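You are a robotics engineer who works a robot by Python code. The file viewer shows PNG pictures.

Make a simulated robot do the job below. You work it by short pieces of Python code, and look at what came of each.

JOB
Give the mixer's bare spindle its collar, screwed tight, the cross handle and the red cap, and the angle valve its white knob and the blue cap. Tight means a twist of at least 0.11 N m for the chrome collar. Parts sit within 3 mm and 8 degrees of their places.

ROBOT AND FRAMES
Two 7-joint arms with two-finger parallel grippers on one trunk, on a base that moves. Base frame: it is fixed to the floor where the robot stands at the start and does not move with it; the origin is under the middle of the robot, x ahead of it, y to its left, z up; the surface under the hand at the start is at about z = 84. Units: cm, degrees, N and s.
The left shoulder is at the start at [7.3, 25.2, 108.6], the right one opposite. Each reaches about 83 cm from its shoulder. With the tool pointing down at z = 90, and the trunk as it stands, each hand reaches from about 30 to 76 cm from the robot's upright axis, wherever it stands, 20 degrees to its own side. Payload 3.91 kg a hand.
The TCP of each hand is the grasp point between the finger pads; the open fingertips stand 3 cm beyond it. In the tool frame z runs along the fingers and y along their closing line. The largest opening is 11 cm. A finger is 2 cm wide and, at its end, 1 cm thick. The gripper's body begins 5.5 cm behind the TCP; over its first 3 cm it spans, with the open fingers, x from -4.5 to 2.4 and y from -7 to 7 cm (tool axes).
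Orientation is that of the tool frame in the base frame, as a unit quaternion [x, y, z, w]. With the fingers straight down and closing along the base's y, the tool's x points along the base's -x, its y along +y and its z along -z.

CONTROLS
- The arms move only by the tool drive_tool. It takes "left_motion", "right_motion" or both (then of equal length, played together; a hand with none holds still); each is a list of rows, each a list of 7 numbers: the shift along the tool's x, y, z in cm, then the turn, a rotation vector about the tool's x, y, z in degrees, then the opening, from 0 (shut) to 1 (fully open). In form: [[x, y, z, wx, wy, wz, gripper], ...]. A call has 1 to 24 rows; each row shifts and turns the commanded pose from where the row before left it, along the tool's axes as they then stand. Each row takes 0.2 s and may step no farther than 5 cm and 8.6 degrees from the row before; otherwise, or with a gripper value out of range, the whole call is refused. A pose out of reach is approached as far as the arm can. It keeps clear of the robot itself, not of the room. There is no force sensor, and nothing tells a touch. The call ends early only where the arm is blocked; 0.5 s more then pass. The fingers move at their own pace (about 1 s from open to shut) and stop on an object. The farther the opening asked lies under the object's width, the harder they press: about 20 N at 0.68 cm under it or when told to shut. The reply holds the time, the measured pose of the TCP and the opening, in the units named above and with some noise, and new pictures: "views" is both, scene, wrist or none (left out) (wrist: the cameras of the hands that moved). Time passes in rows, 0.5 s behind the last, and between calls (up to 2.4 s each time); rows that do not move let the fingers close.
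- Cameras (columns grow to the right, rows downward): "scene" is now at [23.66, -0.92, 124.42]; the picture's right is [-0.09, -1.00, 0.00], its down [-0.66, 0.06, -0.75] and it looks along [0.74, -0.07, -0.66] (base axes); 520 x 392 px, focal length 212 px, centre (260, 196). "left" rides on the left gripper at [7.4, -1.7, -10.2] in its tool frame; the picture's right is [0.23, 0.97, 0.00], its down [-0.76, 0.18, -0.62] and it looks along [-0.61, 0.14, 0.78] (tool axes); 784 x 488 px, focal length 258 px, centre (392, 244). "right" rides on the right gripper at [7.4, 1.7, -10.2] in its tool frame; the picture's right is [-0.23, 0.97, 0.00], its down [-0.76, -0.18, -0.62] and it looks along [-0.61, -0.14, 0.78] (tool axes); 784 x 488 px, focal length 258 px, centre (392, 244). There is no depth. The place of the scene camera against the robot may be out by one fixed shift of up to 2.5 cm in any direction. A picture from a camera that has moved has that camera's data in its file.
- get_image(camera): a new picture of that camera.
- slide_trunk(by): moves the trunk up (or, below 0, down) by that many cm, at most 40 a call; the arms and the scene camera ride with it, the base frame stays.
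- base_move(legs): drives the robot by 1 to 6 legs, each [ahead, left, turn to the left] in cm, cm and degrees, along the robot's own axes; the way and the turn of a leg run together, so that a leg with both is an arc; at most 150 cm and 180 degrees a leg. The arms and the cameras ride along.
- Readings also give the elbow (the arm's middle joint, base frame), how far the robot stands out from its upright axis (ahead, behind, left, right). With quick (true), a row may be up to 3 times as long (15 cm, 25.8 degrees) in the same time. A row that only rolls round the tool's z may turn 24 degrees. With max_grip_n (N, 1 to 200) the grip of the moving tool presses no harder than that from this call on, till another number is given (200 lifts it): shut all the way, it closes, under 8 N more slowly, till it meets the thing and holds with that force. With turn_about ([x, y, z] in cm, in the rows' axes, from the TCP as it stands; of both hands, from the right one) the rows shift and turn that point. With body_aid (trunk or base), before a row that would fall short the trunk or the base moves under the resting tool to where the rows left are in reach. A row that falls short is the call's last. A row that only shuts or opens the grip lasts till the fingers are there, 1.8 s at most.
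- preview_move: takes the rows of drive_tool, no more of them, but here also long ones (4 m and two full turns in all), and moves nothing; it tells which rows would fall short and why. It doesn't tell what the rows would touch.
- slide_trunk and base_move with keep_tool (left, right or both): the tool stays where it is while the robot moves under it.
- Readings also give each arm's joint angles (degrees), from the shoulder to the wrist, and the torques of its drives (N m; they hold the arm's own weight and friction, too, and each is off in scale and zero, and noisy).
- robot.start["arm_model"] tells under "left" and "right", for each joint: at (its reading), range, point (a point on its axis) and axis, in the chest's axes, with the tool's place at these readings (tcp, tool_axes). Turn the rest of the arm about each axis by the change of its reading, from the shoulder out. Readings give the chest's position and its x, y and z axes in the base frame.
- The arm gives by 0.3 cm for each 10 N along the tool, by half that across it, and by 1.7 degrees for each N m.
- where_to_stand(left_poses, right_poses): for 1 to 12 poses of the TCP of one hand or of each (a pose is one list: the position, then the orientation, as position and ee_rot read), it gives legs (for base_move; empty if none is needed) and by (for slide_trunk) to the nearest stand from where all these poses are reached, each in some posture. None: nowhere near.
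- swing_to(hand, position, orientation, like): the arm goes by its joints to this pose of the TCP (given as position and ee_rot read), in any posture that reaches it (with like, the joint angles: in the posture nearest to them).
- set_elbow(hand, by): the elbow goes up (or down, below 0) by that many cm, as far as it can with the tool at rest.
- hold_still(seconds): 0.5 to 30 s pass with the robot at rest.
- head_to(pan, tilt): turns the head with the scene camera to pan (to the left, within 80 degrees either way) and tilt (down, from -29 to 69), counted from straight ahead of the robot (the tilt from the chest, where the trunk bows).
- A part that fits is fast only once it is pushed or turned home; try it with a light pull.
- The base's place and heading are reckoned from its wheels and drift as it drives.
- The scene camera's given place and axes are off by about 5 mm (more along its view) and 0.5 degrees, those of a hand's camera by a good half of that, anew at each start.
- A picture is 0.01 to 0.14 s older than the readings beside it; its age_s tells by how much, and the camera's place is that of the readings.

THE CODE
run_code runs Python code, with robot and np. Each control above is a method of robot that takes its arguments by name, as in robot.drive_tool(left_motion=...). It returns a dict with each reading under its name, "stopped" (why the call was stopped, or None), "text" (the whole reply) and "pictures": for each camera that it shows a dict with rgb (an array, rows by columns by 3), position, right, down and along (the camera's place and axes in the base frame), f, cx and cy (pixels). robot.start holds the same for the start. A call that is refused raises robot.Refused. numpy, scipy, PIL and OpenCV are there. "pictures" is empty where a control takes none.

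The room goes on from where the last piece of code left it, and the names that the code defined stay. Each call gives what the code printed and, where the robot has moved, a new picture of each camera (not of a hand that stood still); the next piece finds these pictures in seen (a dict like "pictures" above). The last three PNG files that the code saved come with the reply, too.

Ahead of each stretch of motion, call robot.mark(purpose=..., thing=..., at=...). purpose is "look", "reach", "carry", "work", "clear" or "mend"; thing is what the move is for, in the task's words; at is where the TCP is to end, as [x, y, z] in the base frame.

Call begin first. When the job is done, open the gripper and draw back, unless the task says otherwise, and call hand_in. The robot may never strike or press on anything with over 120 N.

Request:
begin()

```text
The code runs in /workdir/runs/start0.
clock: 0.0
left_position: [41.9, 10.53, 113.46]
left_ee_rot: [-0.001, 1.0, -0.001, 0.0]
left_opening: 11.03
left_joint angles: [139.5, 27.3, -69.8, 103.0, 114.6, -112.8, 83.9]
left_joint torques: [17.18, -0.38, 6.26, -2.79, -0.11, 0.08, -0.09]
left_elbow: [35.93, 38.17, 119.54]
right_position: [43.22, -35.35, 105.23]
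right_ee_rot: [0.0, 1.0, 0.0, 0.001]
right_opening: 11.01
right_joint angles: [9.4, 124.6, 31.5, 112.9, 121.8, -82.9, 36.8]
right_joint torques: [9.18, 9.02, 7.0, -3.37, 0.04, -0.12, 0.0]
right_elbow: [17.22, -51.67, 126.31]
trunk travel left (down, up): [-35.0, 16.4]
robot x, y, heading: [0.14, 0.01, -0.2]
stands out: [48.3, 30.6, 45.0, 59.8]
chest position: [5.57, -0.05, 109.71]
chest axes: [[0.8595, 0.0, -0.5112], [0.0, 1.0, 0.0], [0.5112, 0.0, 0.8595]]
head pan, tilt: [-5.0, 41.6]
at 0 s; pictures: scene, right, left
```

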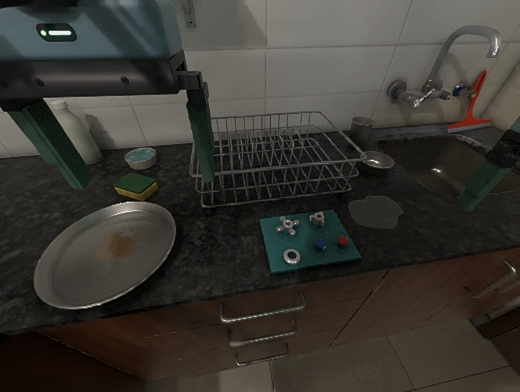

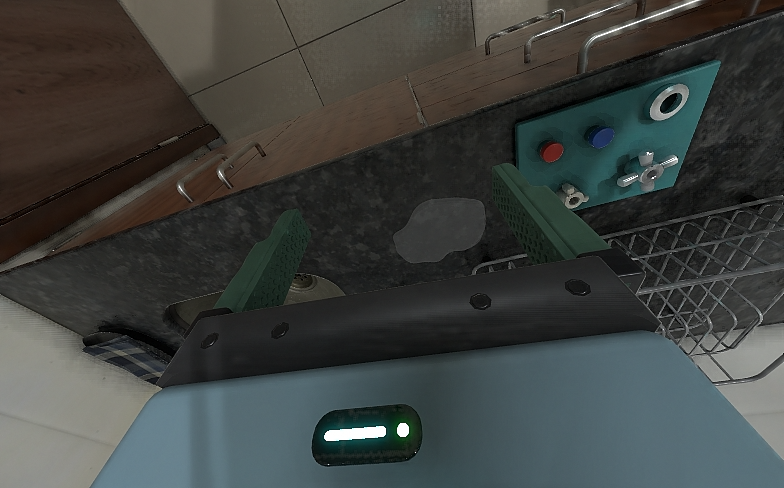

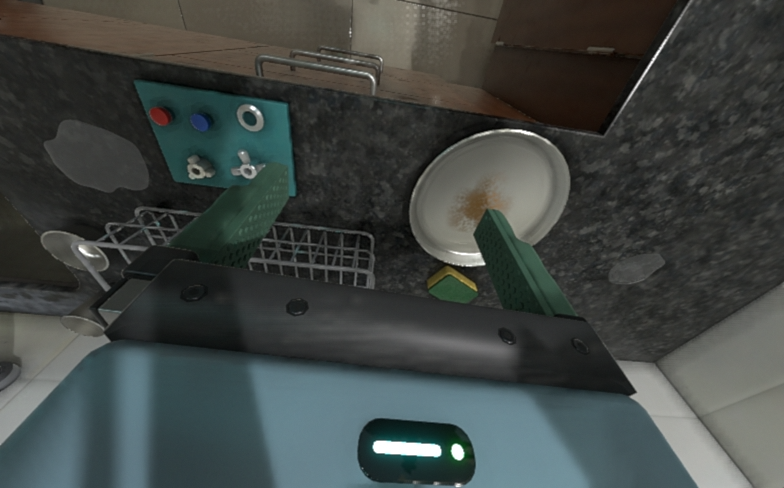

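```python
import json, os
from PIL import Image
print(robot.start.keys())
print(json.dumps(robot.start['arm_model'], default=lambda o: np.asarray(o).tolist()))
for k,v in robot.start['pictures'].items():
    print(k, {a:(b if a!='rgb' else b.shape) for a,b in v.items()})
def crop(p, box, s, name):
    im = Image.fromarray(p['rgb'] if isinstance(p,dict) else p).crop(box)
    im = im.resize((int(im.width*s), int(im.height*s)), Image.BICUBIC); im.save(name)
P0 = robot.start['pictures']
crop(P0['scene'], (360,10,520,170), 6, 'a.png')
crop(P0['scene'], (240,190,380,290), 7, 'b.png')
crop(P0['right'], (500,50,740,230), 5, 'c.png')
print([m for m in dir(robot) if not m.startswith('_')])
```

```text
dict_keys(['stopped', 'text', 'clock', 'left_position', 'left_ee_rot', 'left_opening', 'left_joint angles', 'left_joint torques', 'left_elbow', 'right_position', 'right_ee_rot', 'right_opening', 'right_joint angles', 'right_joint torques', 'right_elbow', 'trunk travel left (down, up)', 'robot x, y, heading', 'stands out', 'chest position', 'chest axes', 'head pan, tilt', 'pictures', 'arm_model'])
{"left": {"at": [139.5, 27.28, -69.83, 103.01, 114.6, -112.82, 83.9], "range": [[-66.0, 170.0], [-23.0, 147.0], [-147.0, 147.0], [2.0, 144.0], [-164.0, 164.0], [-115.0, 115.0], [-172.0, 172.0]], "point": [[2.0, 18.2, 0.0], [2.0, 25.2, 0.0], [7.76, 29.78, 6.75], [21.26, 37.95, 24.15], [21.85, 29.72, 30.28], [19.48, 10.58, 38.31], [22.29, 10.58, 33.58]], "axis": [[0.0, -1.0, 0.0], [-0.7604, 0.0, 0.6495], [-0.5772, -0.4583, -0.6758], [0.8164, -0.3064, -0.4895], [0.1132, 0.9161, -0.3847], [-0.8547, -0.1077, -0.5078], [-0.5109, 0.0008, 0.8597]], "slides": [false, false, false, false, false, false, false], "tcp": [29.19, 10.57, 21.98], "tool_axes": [[-0.8597, -0.0014, -0.5109], [-0.0008, 1.0, -0.0014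], [0.5109, -0.0008, -0.8597]]}, "right": {"at": [9.42, 124.63, 31.5, 112.95, 121.77, -82.89, 36.78], "range": [[-66.0, 170.0], [-23.0, 147.0], [-147.0, 147.0], [2.0, 144.0], [-164.0, 164.0], [-115.0, 115.0], [-172.0, 172.0]], "point": [[2.0, -18.2, 0.0], [2.0, -25.2, 0.0], [1.07, -33.41, 5.6], [1.22, -51.69, 20.35], [9.19, -47.78, 25.51], [24.78, -35.36, 31.79], [27.59, -35.36, 27.06]], "axis": [[0.0, -1.0, 0.0], [-0.9865, 0.0, -0.1637], [-0.093, -0.8228, 0.5606], [-0.6303, 0.4845, 0.6066], [0.746, 0.5943, 0.3005], [0.5145, -0.8009, 0.3064], [0.5118, 0.0001, -0.8591]], "slides": [false, false, false, false, false, false, false], "tcp": [34.5, -35.36, 15.47], "tool_axes": [[-0.8591, -0.0001, -0.5118], [-0.0001, 1.0, 0.0001], [0.5118, 0.0001, -0.8591]]}}
scene {'position': array([ 23.66,  -0.92, 124.42]), 'right': array([-0.0874, -0.9962,  0.    ]), 'down': array([-0.662 ,  0.0581, -0.7472]), 'along': array([ 0.7444, -0.0653, -0.6645]), 'f': 212.5, 'cx': 260.0, 'cy': 196.0, 'age_s': 0.114, 'rgb': (392, 520, 3)}
right {'position': array([ 35.8 , -33.54, 115.46]), 'right': array([0.2266, 0.974 , 0.001 ]), 'down': array([ 0.7608, -0.1777,  0.6242]), 'along': array([ 0.6081, -0.1407, -0.7813]), 'f': 258.2, 'cx': 392.0, 'cy': 244.0, 'age_s': 0.11, 'rgb': (488, 784, 3)}
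left {'position': array([ 34.52,   8.8 , 123.9 ]), 'right': array([-2.301e-01,  9.731e-01, -8.000e-04]), 'down': array([0.7623, 0.1808, 0.6214]), 'along': array([ 0.605 ,  0.1423, -0.7835]), 'f': 258.2, 'cx': 392.0, 'cy': 244.0, 'age_s': 0.122, 'rgb': (488, 784, 3)}
['Refused', 'start']
at 0 s; pictures: a.png, b.png, c.png
```

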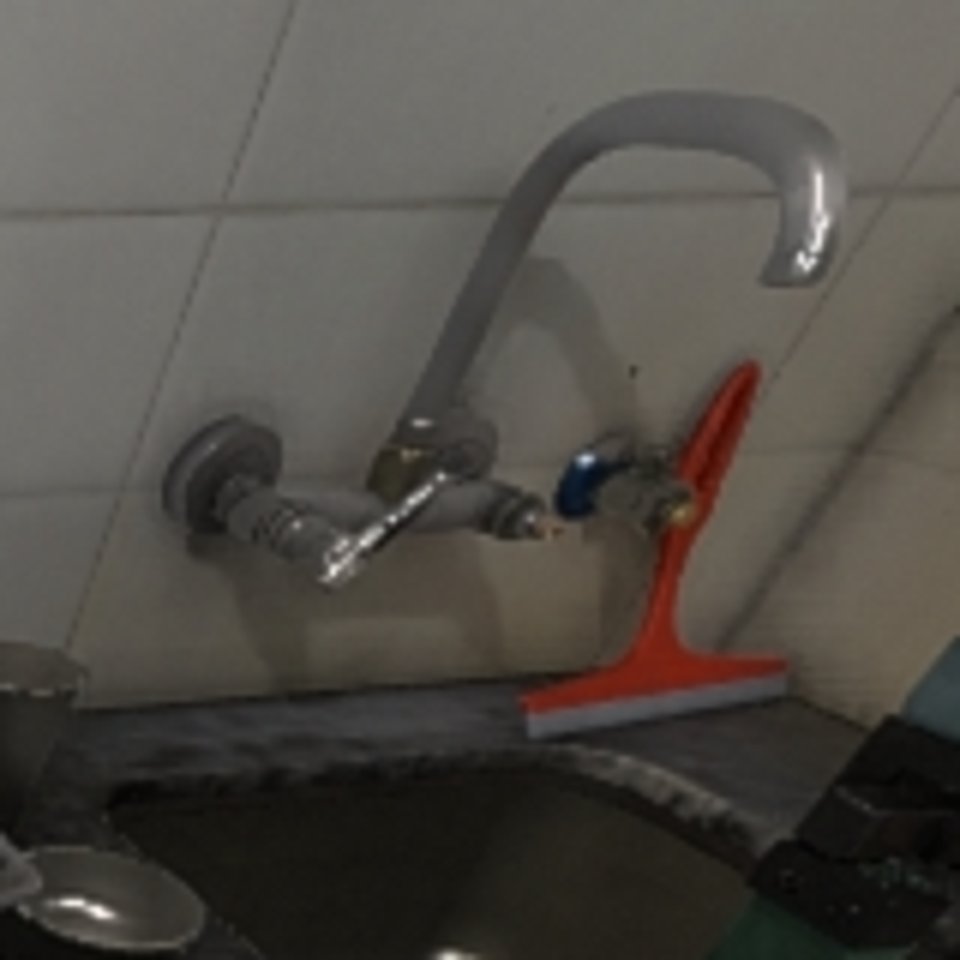

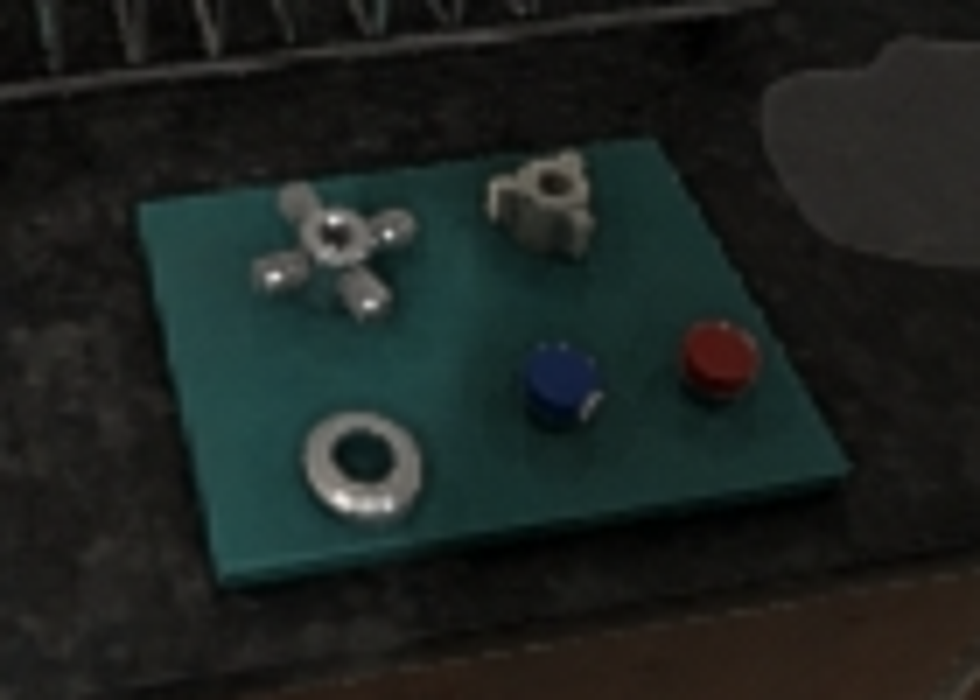

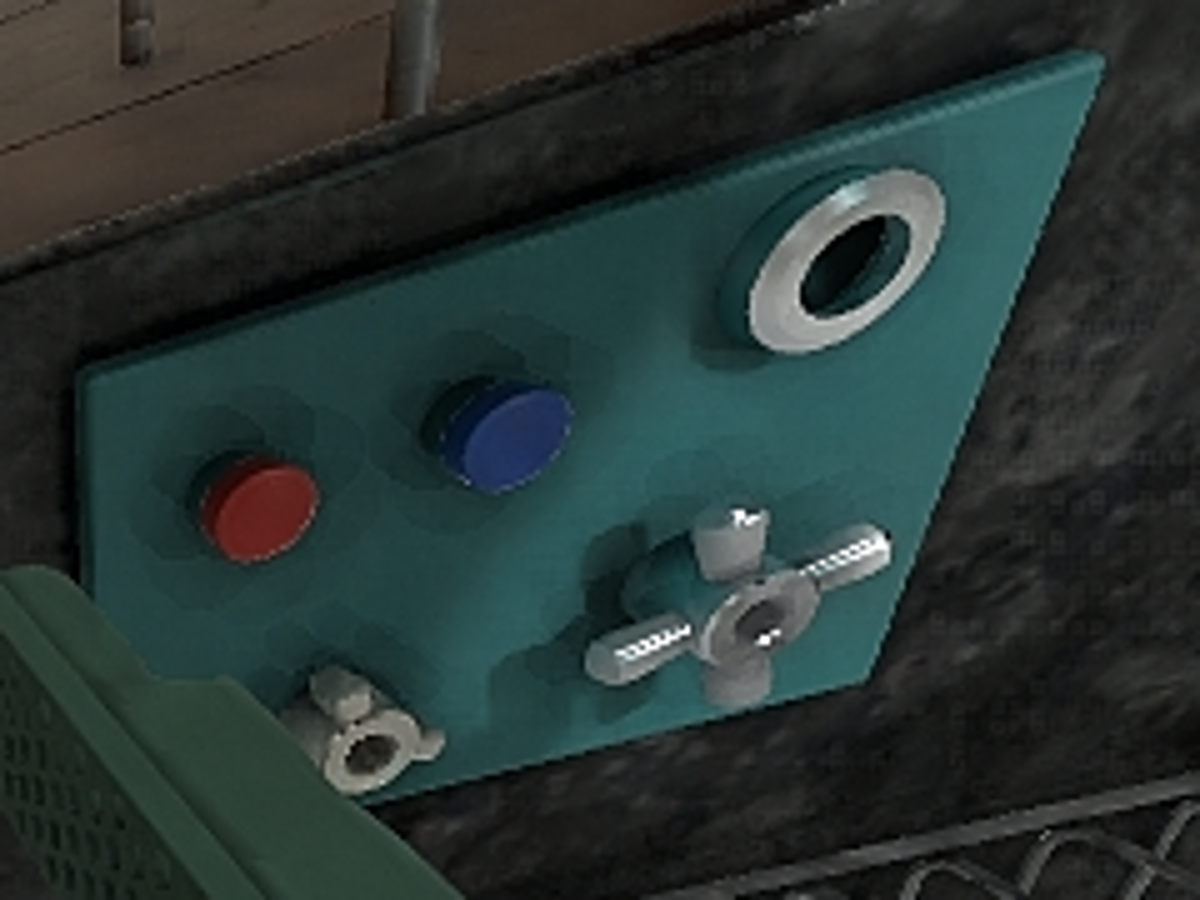

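```python
from scipy.spatial.transform import Rotation as Rot
import cv2
np.set_printoptions(precision=2, suppress=True, linewidth=150)
def ray(p,u,v):
    d = np.array(p['along'])+ (u-p['cx'])/p['f']*np.array(p['right']) + (v-p['cy'])/p['f']*np.array(p['down'])
    return np.array(p['position'],float), d/np.linalg.norm(d)
def proj(p,X):
    d = np.asarray(X,float)-p['position']
    z = d@p['along']
    return np.stack([p['cx']+p['f']*(d@p['right'])/z, p['cy']+p['f']*(d@p['down'])/z],-1)
def tri(obs):
    A=np.zeros((3,3)); b=np.zeros(3)
    for p,u,v in obs:
        o,d=ray(p,u,v); M=np.eye(3)-np.outer(d,d); A+=M; b+=M@o
    X=np.linalg.solve(A,b)
    return X,[np.round(proj(p,X)-[u,v],1) for p,u,v in obs]
def onz(p,u,v,z):
    o,d=ray(p,u,v); return o+d*(z-o[2])/d[2]
def onx(p,u,v,x):
    o,d=ray(p,u,v); return o+d*(x-o[0])/d[0]
def avg(cam,n=6):
    ps=[robot.get_image(camera=cam)['pictures'][cam] for i in range(n)]
    p=dict(ps[-1]); p['rgb']=np.mean([q['rgb'].astype(float) for q in ps],0).round().astype(np.uint8)
    for k in ('position','right','down','along'): p[k]=np.mean([q[k] for q in ps],0)
    return p
r=robot.get_image(camera='left'); print(r.keys(), r['text'])
crop(P0['left'], (130,70,310,210), 6, 'a.png')
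S,Rr,L=P0['scene'],P0['right'],P0['left']
pts={'collar':[(S,240+364/7,190+458/7),(Rr,500+850/5,50+262/5),(L,250.5,118)],
'blue':[(S,240+562/7,190+378/7),(Rr,500+517/5,50+438/5),(L,199,122)],
'red':[(S,240+720/7,190+353/7),(Rr,500+264/5,50+513/5),(L,159,116)],
'cross':[(S,240+335/7,190+234/7),(Rr,500+762/5,50+619/5),(L,248,172)],
'knob':[(S,240+555/7,190+183/7),(Rr,500+372/5,50+752/5),(L,194,172)]}
for k,o in pts.items(): print(k,*tri(o))
```

```text
dict_keys(['stopped', 'text', 'taken', 'pictures']) taken
collar [46.79 -8.4  87.12] [array([-4.8,  1.2]), array([-2.9,  0.7]), array([-7.7, -1. ])]
blue [ 48.44 -14.51  88.05] [array([-4.7,  0.7]), array([-2.6,  0.2]), array([-8.2, -1.5])]
red [ 48.84 -19.35  88.12] [array([-4.9,  0.8]), array([-2.3, -0.1]), array([-9.2, -1.6])]
cross [53.68 -8.71 88.77] [array([-4.4,  1.4]), array([-2.4,  1.9]), array([-7. , -1.2])]
knob [ 55.38 -16.26  88.67] [array([-4.3,  1. ]), array([-2.,  2.]), array([-7.4, -2.1])]
at 0 s; pictures: a.png
```

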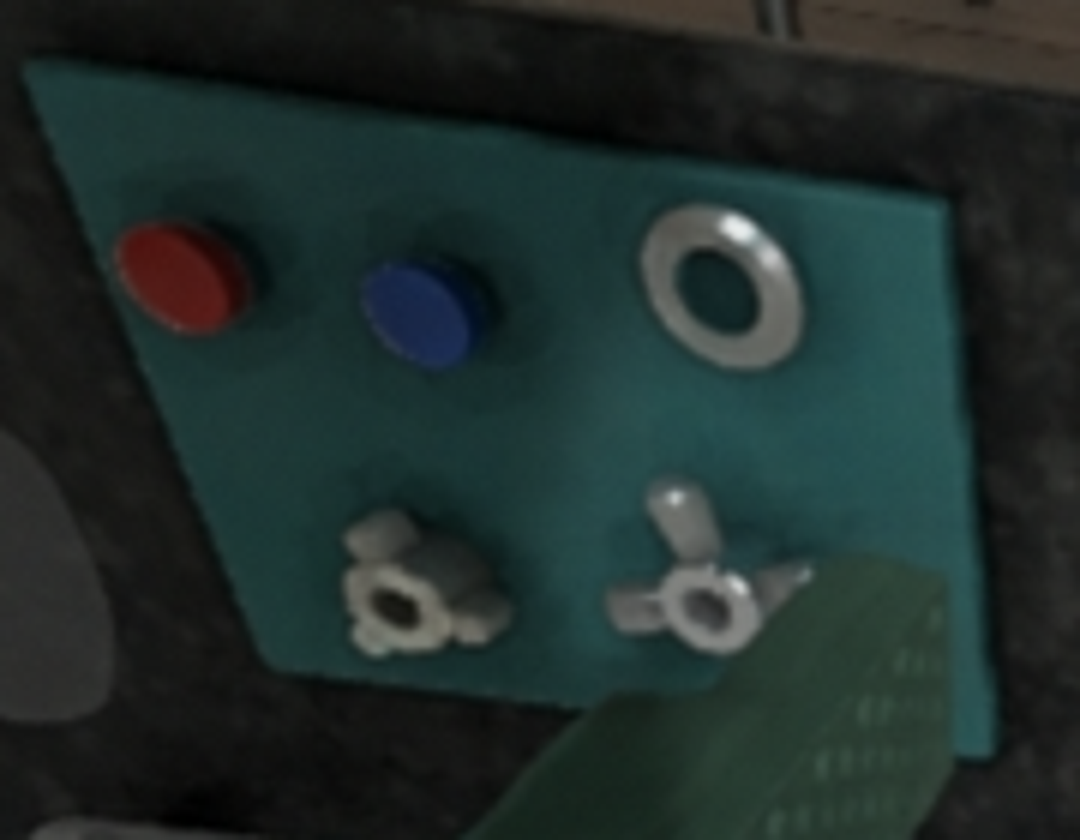

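```python
def Lc(x,y): return (L,130+x/6,70+y/6)
pts['collar'][2]=Lc(722,287); pts['blue'][2]=Lc(417,316); pts['red'][2]=Lc(172,279); pts['cross'][2]=Lc(708,608); pts['knob'][2]=Lc(395,605)
pts['c1']=[(S,240+222/7,190+570/7),(Rr,500+1104/5,50+62/5),Lc(947,208)]
pts['c2']=[(S,240+848/7,190+461/7),(Rr,500+84/5,50+378/5),Lc(24,68)]
pts['c3']=[(S,240+138/7,190+205/7),(Rr,500+866/5,50+682/5),Lc(992,757)]
Xs={}
for k,o in pts.items():
    X,e=tri(o[1:]); Xs[k]=X; print(k,X,e, 'scene err',proj(S,X)-o[0][1:])
from scipy.optimize import least_squares
def f(d):
    q=dict(S); q['position']=S['position']+d
    return np.concatenate([proj(q,Xs[k])-pts[k][0][1:] for k in pts])
s=least_squares(f,np.zeros(3)); print(s.x, s.fun)
```

```text
collar [46.91 -7.69 86.58] [array([ 0.1, -0.8]), array([-0. ,  0.6])] scene err [-8.64  2.42]
blue [ 48.72 -13.85  87.47] [array([ 0. , -0.3]), array([0. , 0.2])] scene err [-8.71  1.52]
red [ 49.14 -18.8   87.53] [array([ 0. , -0.4]), array([0. , 0.4])] scene err [-8.68  1.56]
cross [53.86 -8.02 88.21] [array([ 0. , -0.1]), array([0. , 0.1])] scene err [-7.83  2.65]
knob [ 55.71 -15.56  87.87] [array([-0. , -0.1]), array([0. , 0.1])] scene err [-8.29  2.54]
c1 [44.59 -3.24 85.26] [array([ 0.5, -2.1]), array([-0.1,  1.4])] scene err [-9.28  2.31]
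c2 [ 46.11 -22.01  85.58] [array([-0. , -0.2]), array([0.1, 0.2])] scene err [-8.93  2.76]
c3 [58.16 -2.17 85.38] [array([ 0. , -0.4]), array([-0.1,  0.3])] scene err [-7.    2.45]
[-0.    1.74 -0.59] [ 0.18  0.11  0.05 -0.81  0.11 -0.76  0.19  0.36 -0.44  0.3  -0.36  0.04  0.13  0.5   0.14  0.34]
at 0 s; pictures: none, as the robot has not moved
```

```python
SH=np.array([0,1.74,-0.59])
def fixs(p):
    q=dict(p); q['position']=np.array(p['position'])+SH; return q
S1=fixs(S)
for u,v in [(375,128),(445,123),(490,127),(100,152),(300,280),(500,250),(100,322)]: print((u,v),onz(S1,u,v,84.3))
robot.mark(purpose='look',thing='mixer and angle valve',at=[43.2,-35.4,105.2])
r=robot.head_to(pan=-38,tilt=22)
print(r['text'])
S2=fixs(avg('scene',8))
crop(S2,(0,0,520,392),2.5,'a.png')
```

```text
(375, 128) [108.12 -57.07  84.3 ]
(445, 123) [110.48 -91.51  84.3 ]
(490, 127) [ 104.69 -108.1    84.3 ]
(100, 152) [97.11 52.99 84.3 ]
(300, 280) [42.86 -8.65 84.3 ]
(500, 250) [ 45.75 -53.57  84.3 ]
(100, 322) [38.57 26.49 84.3 ]
clock: 1.4
left_position: [41.9, 10.53, 113.46]
left_ee_rot: [-0.001, 1.0, -0.001, 0.0]
left_opening: 11.03
left_joint angles: [139.5, 27.3, -69.8, 103.0, 114.6, -112.8, 83.9]
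left_joint torques: [16.72, -0.9, 6.35, -2.19, -0.11, 0.1, -0.01]
left_elbow: [36.36, 37.74, 119.28]
right_position: [43.22, -35.35, 105.23]
right_ee_rot: [0.0, 1.0, 0.0, 0.001]
right_opening: 11.01
right_joint angles: [9.4, 124.6, 31.5, 112.9, 121.8, -82.9, 36.8]
right_joint torques: [8.84, 9.08, 7.2, -3.1, 0.03, -0.11, -0.02]
right_elbow: [17.22, -51.67, 126.31]
trunk travel left (down, up): [-35.0, 16.4]
robot x, y, heading: [0.14, 0.01, -0.2]
stands out: [48.3, 30.6, 45.0, 59.8]
chest position: [5.57, -0.05, 109.71]
chest axes: [[0.8595, 0.0, -0.5112], [0.0, 1.0, 0.0], [0.5112, 0.0, 0.8595]]
head pan, tilt: [-38.0, 21.9]
at 1 s; pictures: scene, a.png
```

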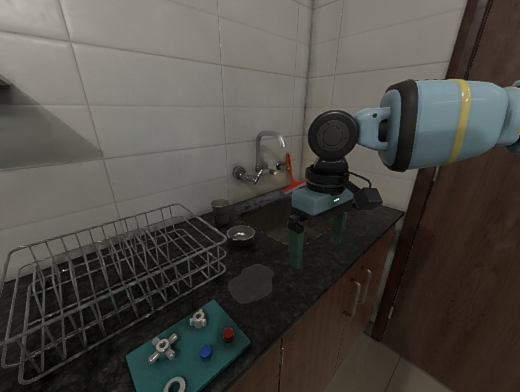

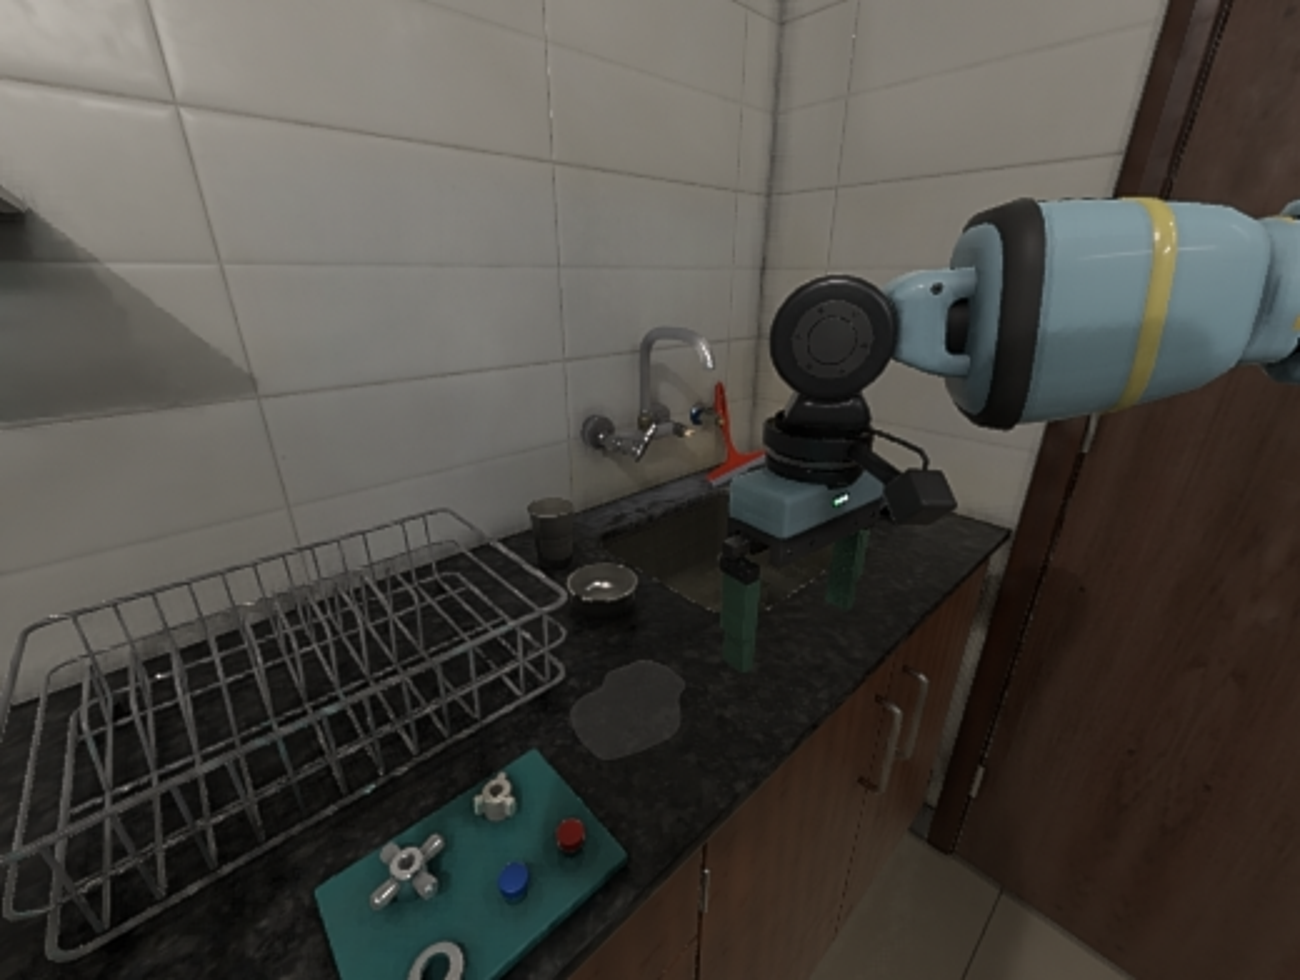

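```python
def S2p(x,y): return (S2,x/2.5,y/2.5)
for nm,(x,y) in {'front1':(545,978),'front2':(700,840),'front3':(1008,533),'side':(955,513),'back1':(10,705),'back2':(485,545),'back3':(600,503),'back4':(700,473)}.items():
    print(nm,onz(*S2p(x,y),84.4))
print('floor door',onz(*S2p(935,845),0),onz(*S2p(1120,978),0), onz(*S2p(915,830),0), onz(*S2p(790,978),0))
# tile line directions (horizontal lines in the wall)
def linen(a,b):
    n=np.cross(ray(*S2p(*a))[1],ray(*S2p(*b))[1]); n/=np.linalg.norm(n); d=np.cross(n,[0,0,1]); d/=np.linalg.norm(d); return np.degrees(np.arctan2(d[1],d[0]))
print(linen((178,104),(552,161)),linen((258,398),(565,360)),linen((290,505),(570,440)),linen((545,978),(1008,533)))
a=np.radians(5); n=np.array([np.cos(a),np.sin(a),0])
def onpl(p,u,v,n,c):
    o,d=ray(p,u,v); return o+d*(c-o@n)/(d@n)
for nm,(x,y),c in [('lflange',(597,432),102),('rflange',(655,415),102),('tip',(690,433),92),('avfl',(697,414),102),('avtip',(720,423),94)]:
    print(nm,onpl(*S2p(x,y),n,c))
crop(S2,(220,120,320,210),10,'a.png')
```

```text
front1 [ 43.18 -12.83  84.4 ]
front2 [ 43.67 -27.34  84.4 ]
front3 [  50.81 -110.27   84.4 ]
side [  60.78 -111.78   84.4 ]
back1 [100.91  21.65  84.4 ]
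back2 [104.88 -33.54  84.4 ]
back3 [108.08 -59.35  84.4 ]
back4 [108.59 -87.87  84.4 ]
floor door [  48.81 -113.65    0.  ] [  13.81 -115.77    0.  ] [  53.67 -113.51    0.  ] [ 53.68 -64.76   0.  ]
-86.9377538435962 95.99830464685341 94.44174620751299 94.47678877786147
lflange [107.55 -58.96  99.68]
rflange [108.9  -74.41 100.42]
tip [ 98.96 -75.48  98.51]
avfl [110.06 -87.63  98.42]
avtip [101.97 -86.97  98.09]
at 1 s; pictures: a.png
```

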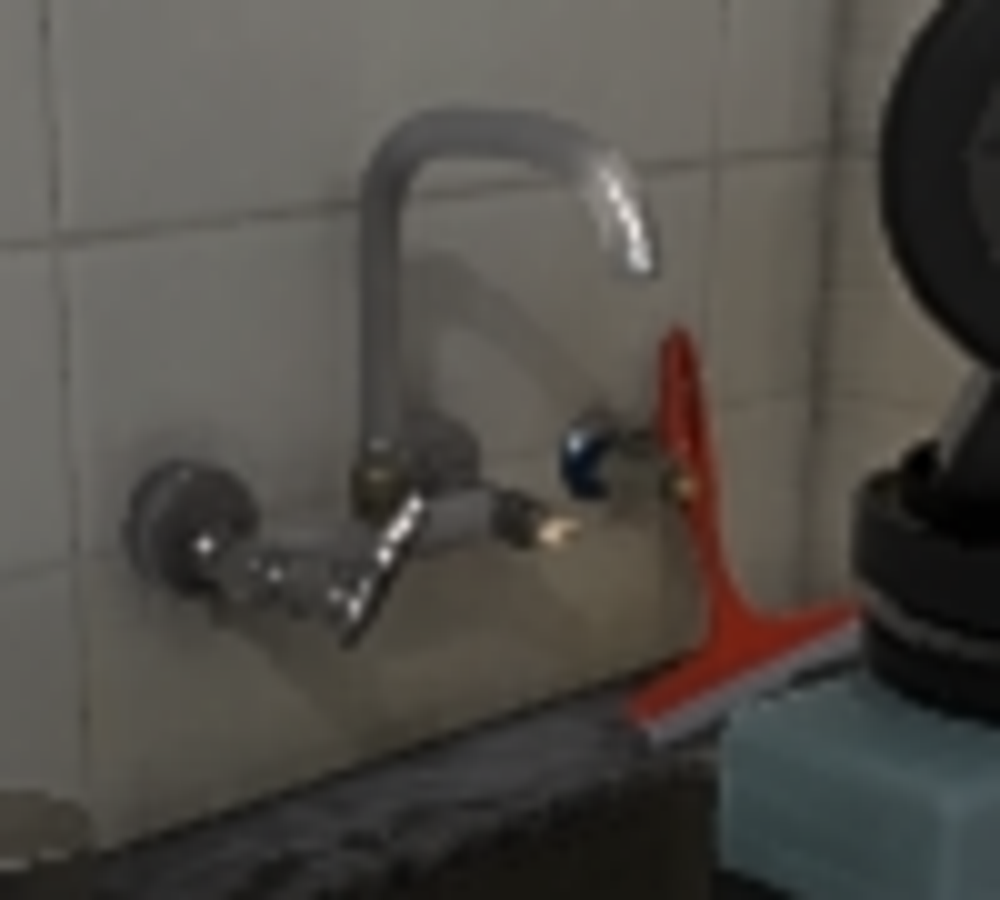

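```python
def Rdown(yaw):  # tool down, yaw about base z
    return Rot.from_euler('z',yaw,degrees=True)*Rot.from_quat([0,1,0,0])
def Rwall(roll,yaw=4.5): # tool z into wall; roll 0: camera below
    M=np.array([[0,0,1],[0,1,0],[-1,0,0]],float)
    return Rot.from_euler('z',yaw,degrees=True)*Rot.from_matrix(M)*Rot.from_euler('z',roll,degrees=True)
def pose(p,R): return [float(x) for x in p]+[float(x) for x in R.as_quat()]
wallp=[pose((98,-75,99),Rwall(0)),pose((100,-87,98),Rwall(0))]
matp=[pose((47,-7.7,88.5),Rdown(30)),pose((54,-8,89.5),Rdown(30))]
for nm,kw in [('R wall',dict(right_poses=wallp)),('R all',dict(right_poses=wallp+matp)),('L wall',dict(left_poses=wallp)),('L all',dict(left_poses=wallp+matp))]:
    try:
        r=robot.where_to_stand(**kw); print(nm,r['text'])
    except robot.Refused as e: print(nm,'refused',e)
AM=robot.start['arm_model']
def fk(hand,q,full=False):
    m=AM[hand]; T=np.eye(4); pts=[]
    for i in range(7):
        ax=np.array(m['axis'][i]); ax=ax/np.linalg.norm(ax); p=np.array(m['point'][i])
        pts.append((T@np.r_[p,1])[:3])
        R=Rot.from_rotvec(ax*np.radians(q[i]-m['at'][i])).as_matrix()
        A=np.eye(4); A[:3,:3]=R; A[:3,3]=p-R@p; T=T@A
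    E=np.eye(4); E[:3,:3]=np.array(m['tool_axes']).T; E[:3,3]=m['tcp']
    return (T@E,np.array(pts)) if full else T@E
def chestT(r):
    C=np.eye(4); C[:3,:3]=np.array(r['chest axes']).T; C[:3,3]=r['chest position']; return C
C0=chestT(robot.start)
T,pp=fk('right',AM['right']['at'],True); print(C0@T); print((C0@np.c_[pp,np.ones(7)].T).T)
T,pp=fk('right',[0]*7,True); print(T,pp)
T,pp=fk('left',[0]*7,True); print(T,pp)
```

```text
R wall legs: [[15.0, -52.5, 0.0], [0.0, 0.0, 15.0]]
by: -20.0
R all legs: [[15.0, -37.5, 0.0], [0.0, 0.0, 30.0]]
by: 0.0
L wall legs: [[15.0, -82.5, 0.0], [0.0, 0.0, -30.0]]
by: -10.0
L all legs: [[15.0, -60.0, 0.0], [0.0, 0.0, -60.0]]
by: -10.0
[[ -1.    -0.     0.    43.13]
 [ -0.     1.     0.   -35.41]
 [ -0.     0.    -1.   105.37]
 [  0.     0.     0.     1.  ]]
[[  7.29 -18.25 108.69   1.  ]
 [  7.29 -25.25 108.69   1.  ]
 [  9.35 -33.46 113.98   1.  ]
 [ 17.02 -51.74 126.58   1.  ]
 [ 26.51 -47.83 126.94   1.  ]
 [ 43.12 -35.41 124.37   1.  ]
 [ 43.12 -35.41 118.86   1.  ]]
[[ -1.    -0.    -0.     2.  ]
 [ -0.     1.    -0.   -25.2 ]
 [  0.    -0.    -1.   -82.99]
 [  0.     0.     0.     1.  ]] [[  2.   -18.2    0.  ]
 [  2.   -25.2    0.  ]
 [  2.   -25.21  -9.98]
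 [  5.   -25.2  -33.28]
 [  2.   -25.2  -43.1 ]
 [  2.   -25.2  -64.  ]
 [  2.   -25.2  -69.5 ]]
[[ -1.     0.     0.     2.01]
 [  0.     1.     0.    25.19]
 [ -0.     0.    -1.   -83.  ]
 [  0.     0.     0.     1.  ]] [[  2.    18.2    0.  ]
 [  2.    25.2    0.  ]
 [  2.    25.2   -9.99]
 [  5.01  25.2  -33.28]
 [  2.01  25.2  -43.11]
 [  2.01  25.19 -64.  ]
 [  2.    25.19 -69.51]]
at 1 s; pictures: scene
```

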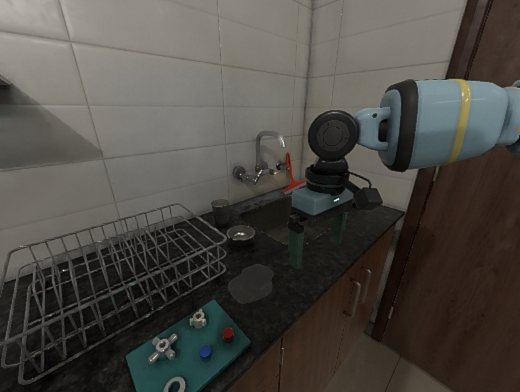

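```python
robot.mark(purpose='look',thing='floor in front of the sink cabinet',at=[43.2,-35.4,105.2])
r=robot.head_to(pan=-25,tilt=69)
S3=fixs(avg('scene',6))
im=S3['rgb'].astype(float); im=(255*(im/255)**0.6).astype(np.uint8)
crop(im,(0,0,520,392),2.5,'a.png'); print({k:v for k,v in S3.items() if k!='rgb'})
```

```text
{'position': array([ 19.18,  -1.06, 119.68]), 'right': array([-0.42, -0.91,  0.  ]), 'down': array([-0.84,  0.39, -0.36]), 'along': array([ 0.33, -0.15, -0.93]), 'f': 212.5, 'cx': 260.0, 'cy': 196.0, 'age_s': 0.121}
at 3 s; pictures: scene, a.png
```

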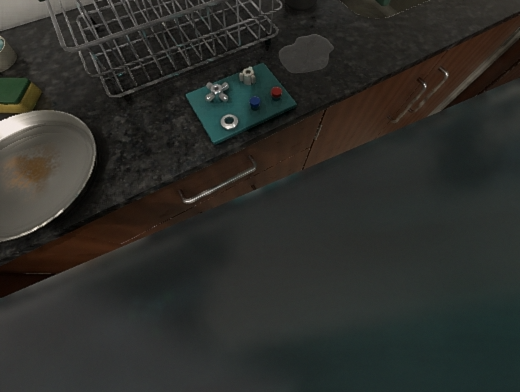

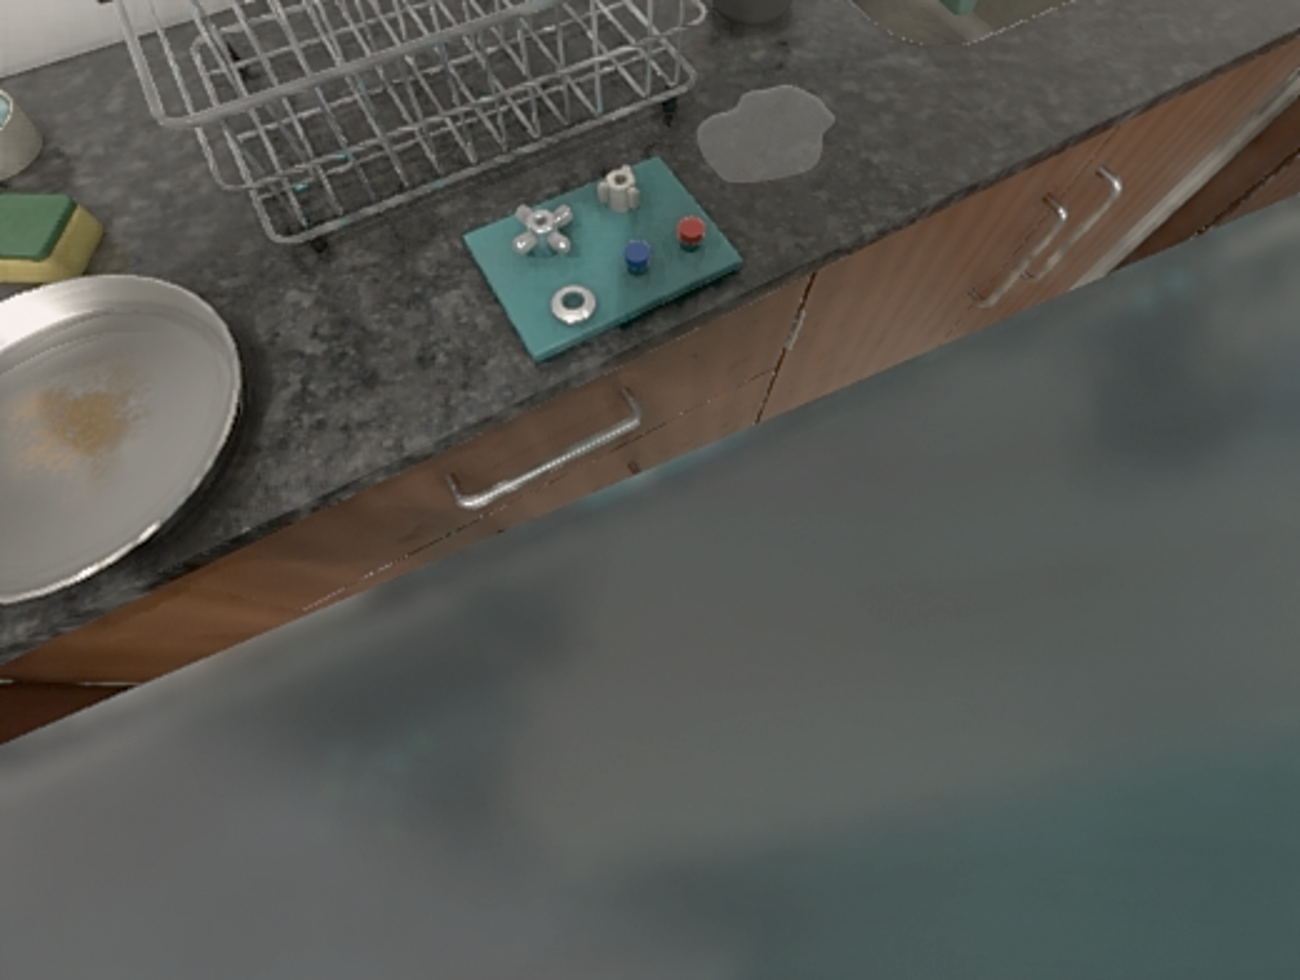

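```python
def T_of(p,R):
    T=np.eye(4); T[:3,:3]=R.as_matrix(); T[:3,3]=p; return T
def baseT(x,y,h): return T_of((x,y,0),Rot.from_euler('z',h,degrees=True))
_m={h:(np.array(AM[h]['axis'])/np.linalg.norm(AM[h]['axis'],axis=1)[:,None],np.array(AM[h]['point']),np.array(AM[h]['at']),np.array(AM[h]['range'])) for h in AM}
def rod(a,t):
    K=np.array([[0,-a[2],a[1]],[a[2],0,-a[0]],[-a[1],a[0],0]]); return np.eye(3)+np.sin(t)*K+(1-np.cos(t))*K@K
def fkj(hand,q):
    ax,pt,at,_=_m[hand]; R=np.eye(3); t=np.zeros(3); A=[];Pp=[]
    for i in range(7):
        A.append(R@ax[i]); Pp.append(R@pt[i]+t)
        Ri=rod(ax[i],np.radians(q[i]-at[i])); t=R@(pt[i]-Ri@pt[i])+t; R=R@Ri
    p=R@np.array(AM[hand]['tcp'])+t; Rt=R@np.array(AM[hand]['tool_axes']).T
    A=np.array(A);Pp=np.array(Pp)
    J=np.r_[np.cross(A,p-Pp).T,A.T]
    return p,Rt,J,Pp
def ik(hand,T,C,q0,it=80):
    Tl=np.linalg.inv(C)@T; q=np.array(q0,float); rg=_m[hand][3]; W=np.array([1,1,1,20,20,20.])
    for k in range(it):
        p,Rt,J,Pp=fkj(hand,q)
        e=np.r_[Tl[:3,3]-p,Rot.from_matrix(Tl[:3,:3]@Rt.T).as_rotvec()]*W
        if np.linalg.norm(e)<0.02: break
        Jw=J*W[:,None]; dq=np.degrees(Jw.T@np.linalg.solve(Jw@Jw.T+4*np.eye(6),e))
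        dq*=min(1,20/np.abs(dq).max()); q=np.clip(q+dq,rg[:,0]+1,rg[:,1]-1)
    return q,np.linalg.norm(e),(C@np.r_[Pp[3],1])[:3]
rng=np.random.default_rng(0)
def sols(hand,T,C,n=12):
    out=[]; rg=_m[hand][3]
    for i in range(n):
        q,e,el=ik(hand,T,C,rng.uniform(rg[:,0]*.7+rg[:,1]*.3,rg[:,0]*.3+rg[:,1]*.7))
        if e<0.1: out.append((min((q-rg[:,0])[:6].min(),(rg[:,1]-q)[:6].min()),q,el))
    return sorted(out,key=lambda a:-a[0])
for st in [(12,-42,20),(13,-38,25),(15,-37.5,30),(15,-38,15),(12,-36,30)]:
    C=baseT(*st)@C0; print(st)
    for nm,T in [('valve',T_of((100,-87,98),Rwall(0))),('spindle',T_of((98,-75,99),Rwall(0))),('collar',T_of((47,-7.7,88.5),Rdown(60))),('cross',T_of((54,-8,89.5),Rdown(60)))]:
        s=sols('right',T,C)
        print('  ',nm,len(s),*( [np.round(s[0][0]),s[0][1].round(),s[0][2].round()] if s else []))
```

```text
(12, -42, 20)
   valve 11 50.0 [ 81.  65. -42.  52.   9.   4.  62.] [ 50. -86. 100.]
   spindle 12 68.0 [ 73.  63. -36.  76. -10. -19.  78.] [ 50. -86.  98.]
   collar 0
   cross 0
(13, -38, 25)
   valve 12 49.0 [ 61.  72. -23.  51.  -1.  10.  74.] [ 51. -83. 100.]
   spindle 12 65.0 [ 46.  60.   5.  79.  23. -16.  32.] [ 49. -81.  93.]
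   collar 10 3.0 [  98.  -12.  -67.   80.   62. -112.   47.] [ 53. -36.  98.]
   cross 8 2.0 [  99.  -11.  -60.   73.   57. -113.   35.] [ 54. -37.  98.]
(15, -37.5, 30)
   valve 11 58.0 [-6. 85. 23. 60. 66. 16. 27.] [ 51. -84. 105.]
   spindle 12 57.0 [ 32.  51.  32.  87.  41. -23.   3.] [ 50. -77.  89.]
   collar 5 20.0 [114.  -2. -85.  89.  83. -95.  61.] [ 60. -35. 105.]
   cross 6 1.0 [  98.   -3.  -62.   83.   62. -114.   45.] [ 59. -36.  97.]
(15, -38, 15)
   valve 12 49.0 [ 93.  65. -64.  51.  40.   9.  41.] [ 51. -85. 102.]
   spindle 12 67.0 [ 66.  52. -16.  77.  20. -18.  32.] [ 49. -82.  93.]
   collar 0
   cross 1 2.0 [ 114.  -21.  -82.   60. -101.   96. -145.] [ 54. -39. 106.]
(12, -36, 30)
   valve 12 42.0 [ 58.  80. -33.  44.  30.  19.  57.] [ 52. -80. 103.]
   spindle 10 67.0 [ 31.  64.  19.  77.  34. -12.  26.] [ 49. -79.  95.]
   collar 9 1.0 [  96.   -3.  -65.   91.   64. -114.   52.] [ 55. -35.  96.]
   cross 5 17.0 [ 150.   -5. -130.   84.  131.  -58.   35.] [ 54. -35. 123.]
at 3 s; pictures: none, as the robot has not moved
```

```python
for nm,ps in [('far',[pose((115,-75,99),Rwall(0))]),('far2',[pose((108,-40,105),Rwall(0))]),('far3',[pose((104,-25,105),Rwall(0))]),('far4',[pose((130,-25,105),Rwall(0))])]:
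    try:
        r=robot.where_to_stand(right_poses=ps); print(nm,r['text'])
    except robot.Refused as e: print(nm,'refused',e)
La=avg('left',6); Ra=avg('right',6)
def gam(im,g=0.6): return (255*(im.astype(float)/255)**g).astype(np.uint8)
crop(gam(La['rgb']),(100,0,700,200),2.2,'a.png'); crop(gam(Ra['rgb']),(100,0,784,250),2,'b.png')
crop(gam(Ra['rgb'],0.8),(520,70,700,220),7,'c.png')
```

```text
far legs: [[15.0, -67.5, 0.0], [0.0, 0.0, 60.0]]
by: -10.0
far2 legs: [[15.0, -22.5, 0.0], [0.0, 0.0, 60.0]]
by: 0.0
far3 legs: [[15.0, -15.0, 0.0], [0.0, 0.0, 30.0]]
by: 0.0
far4 legs: None
by: None
at 3 s; pictures: scene, a.png, b.png, c.png
```

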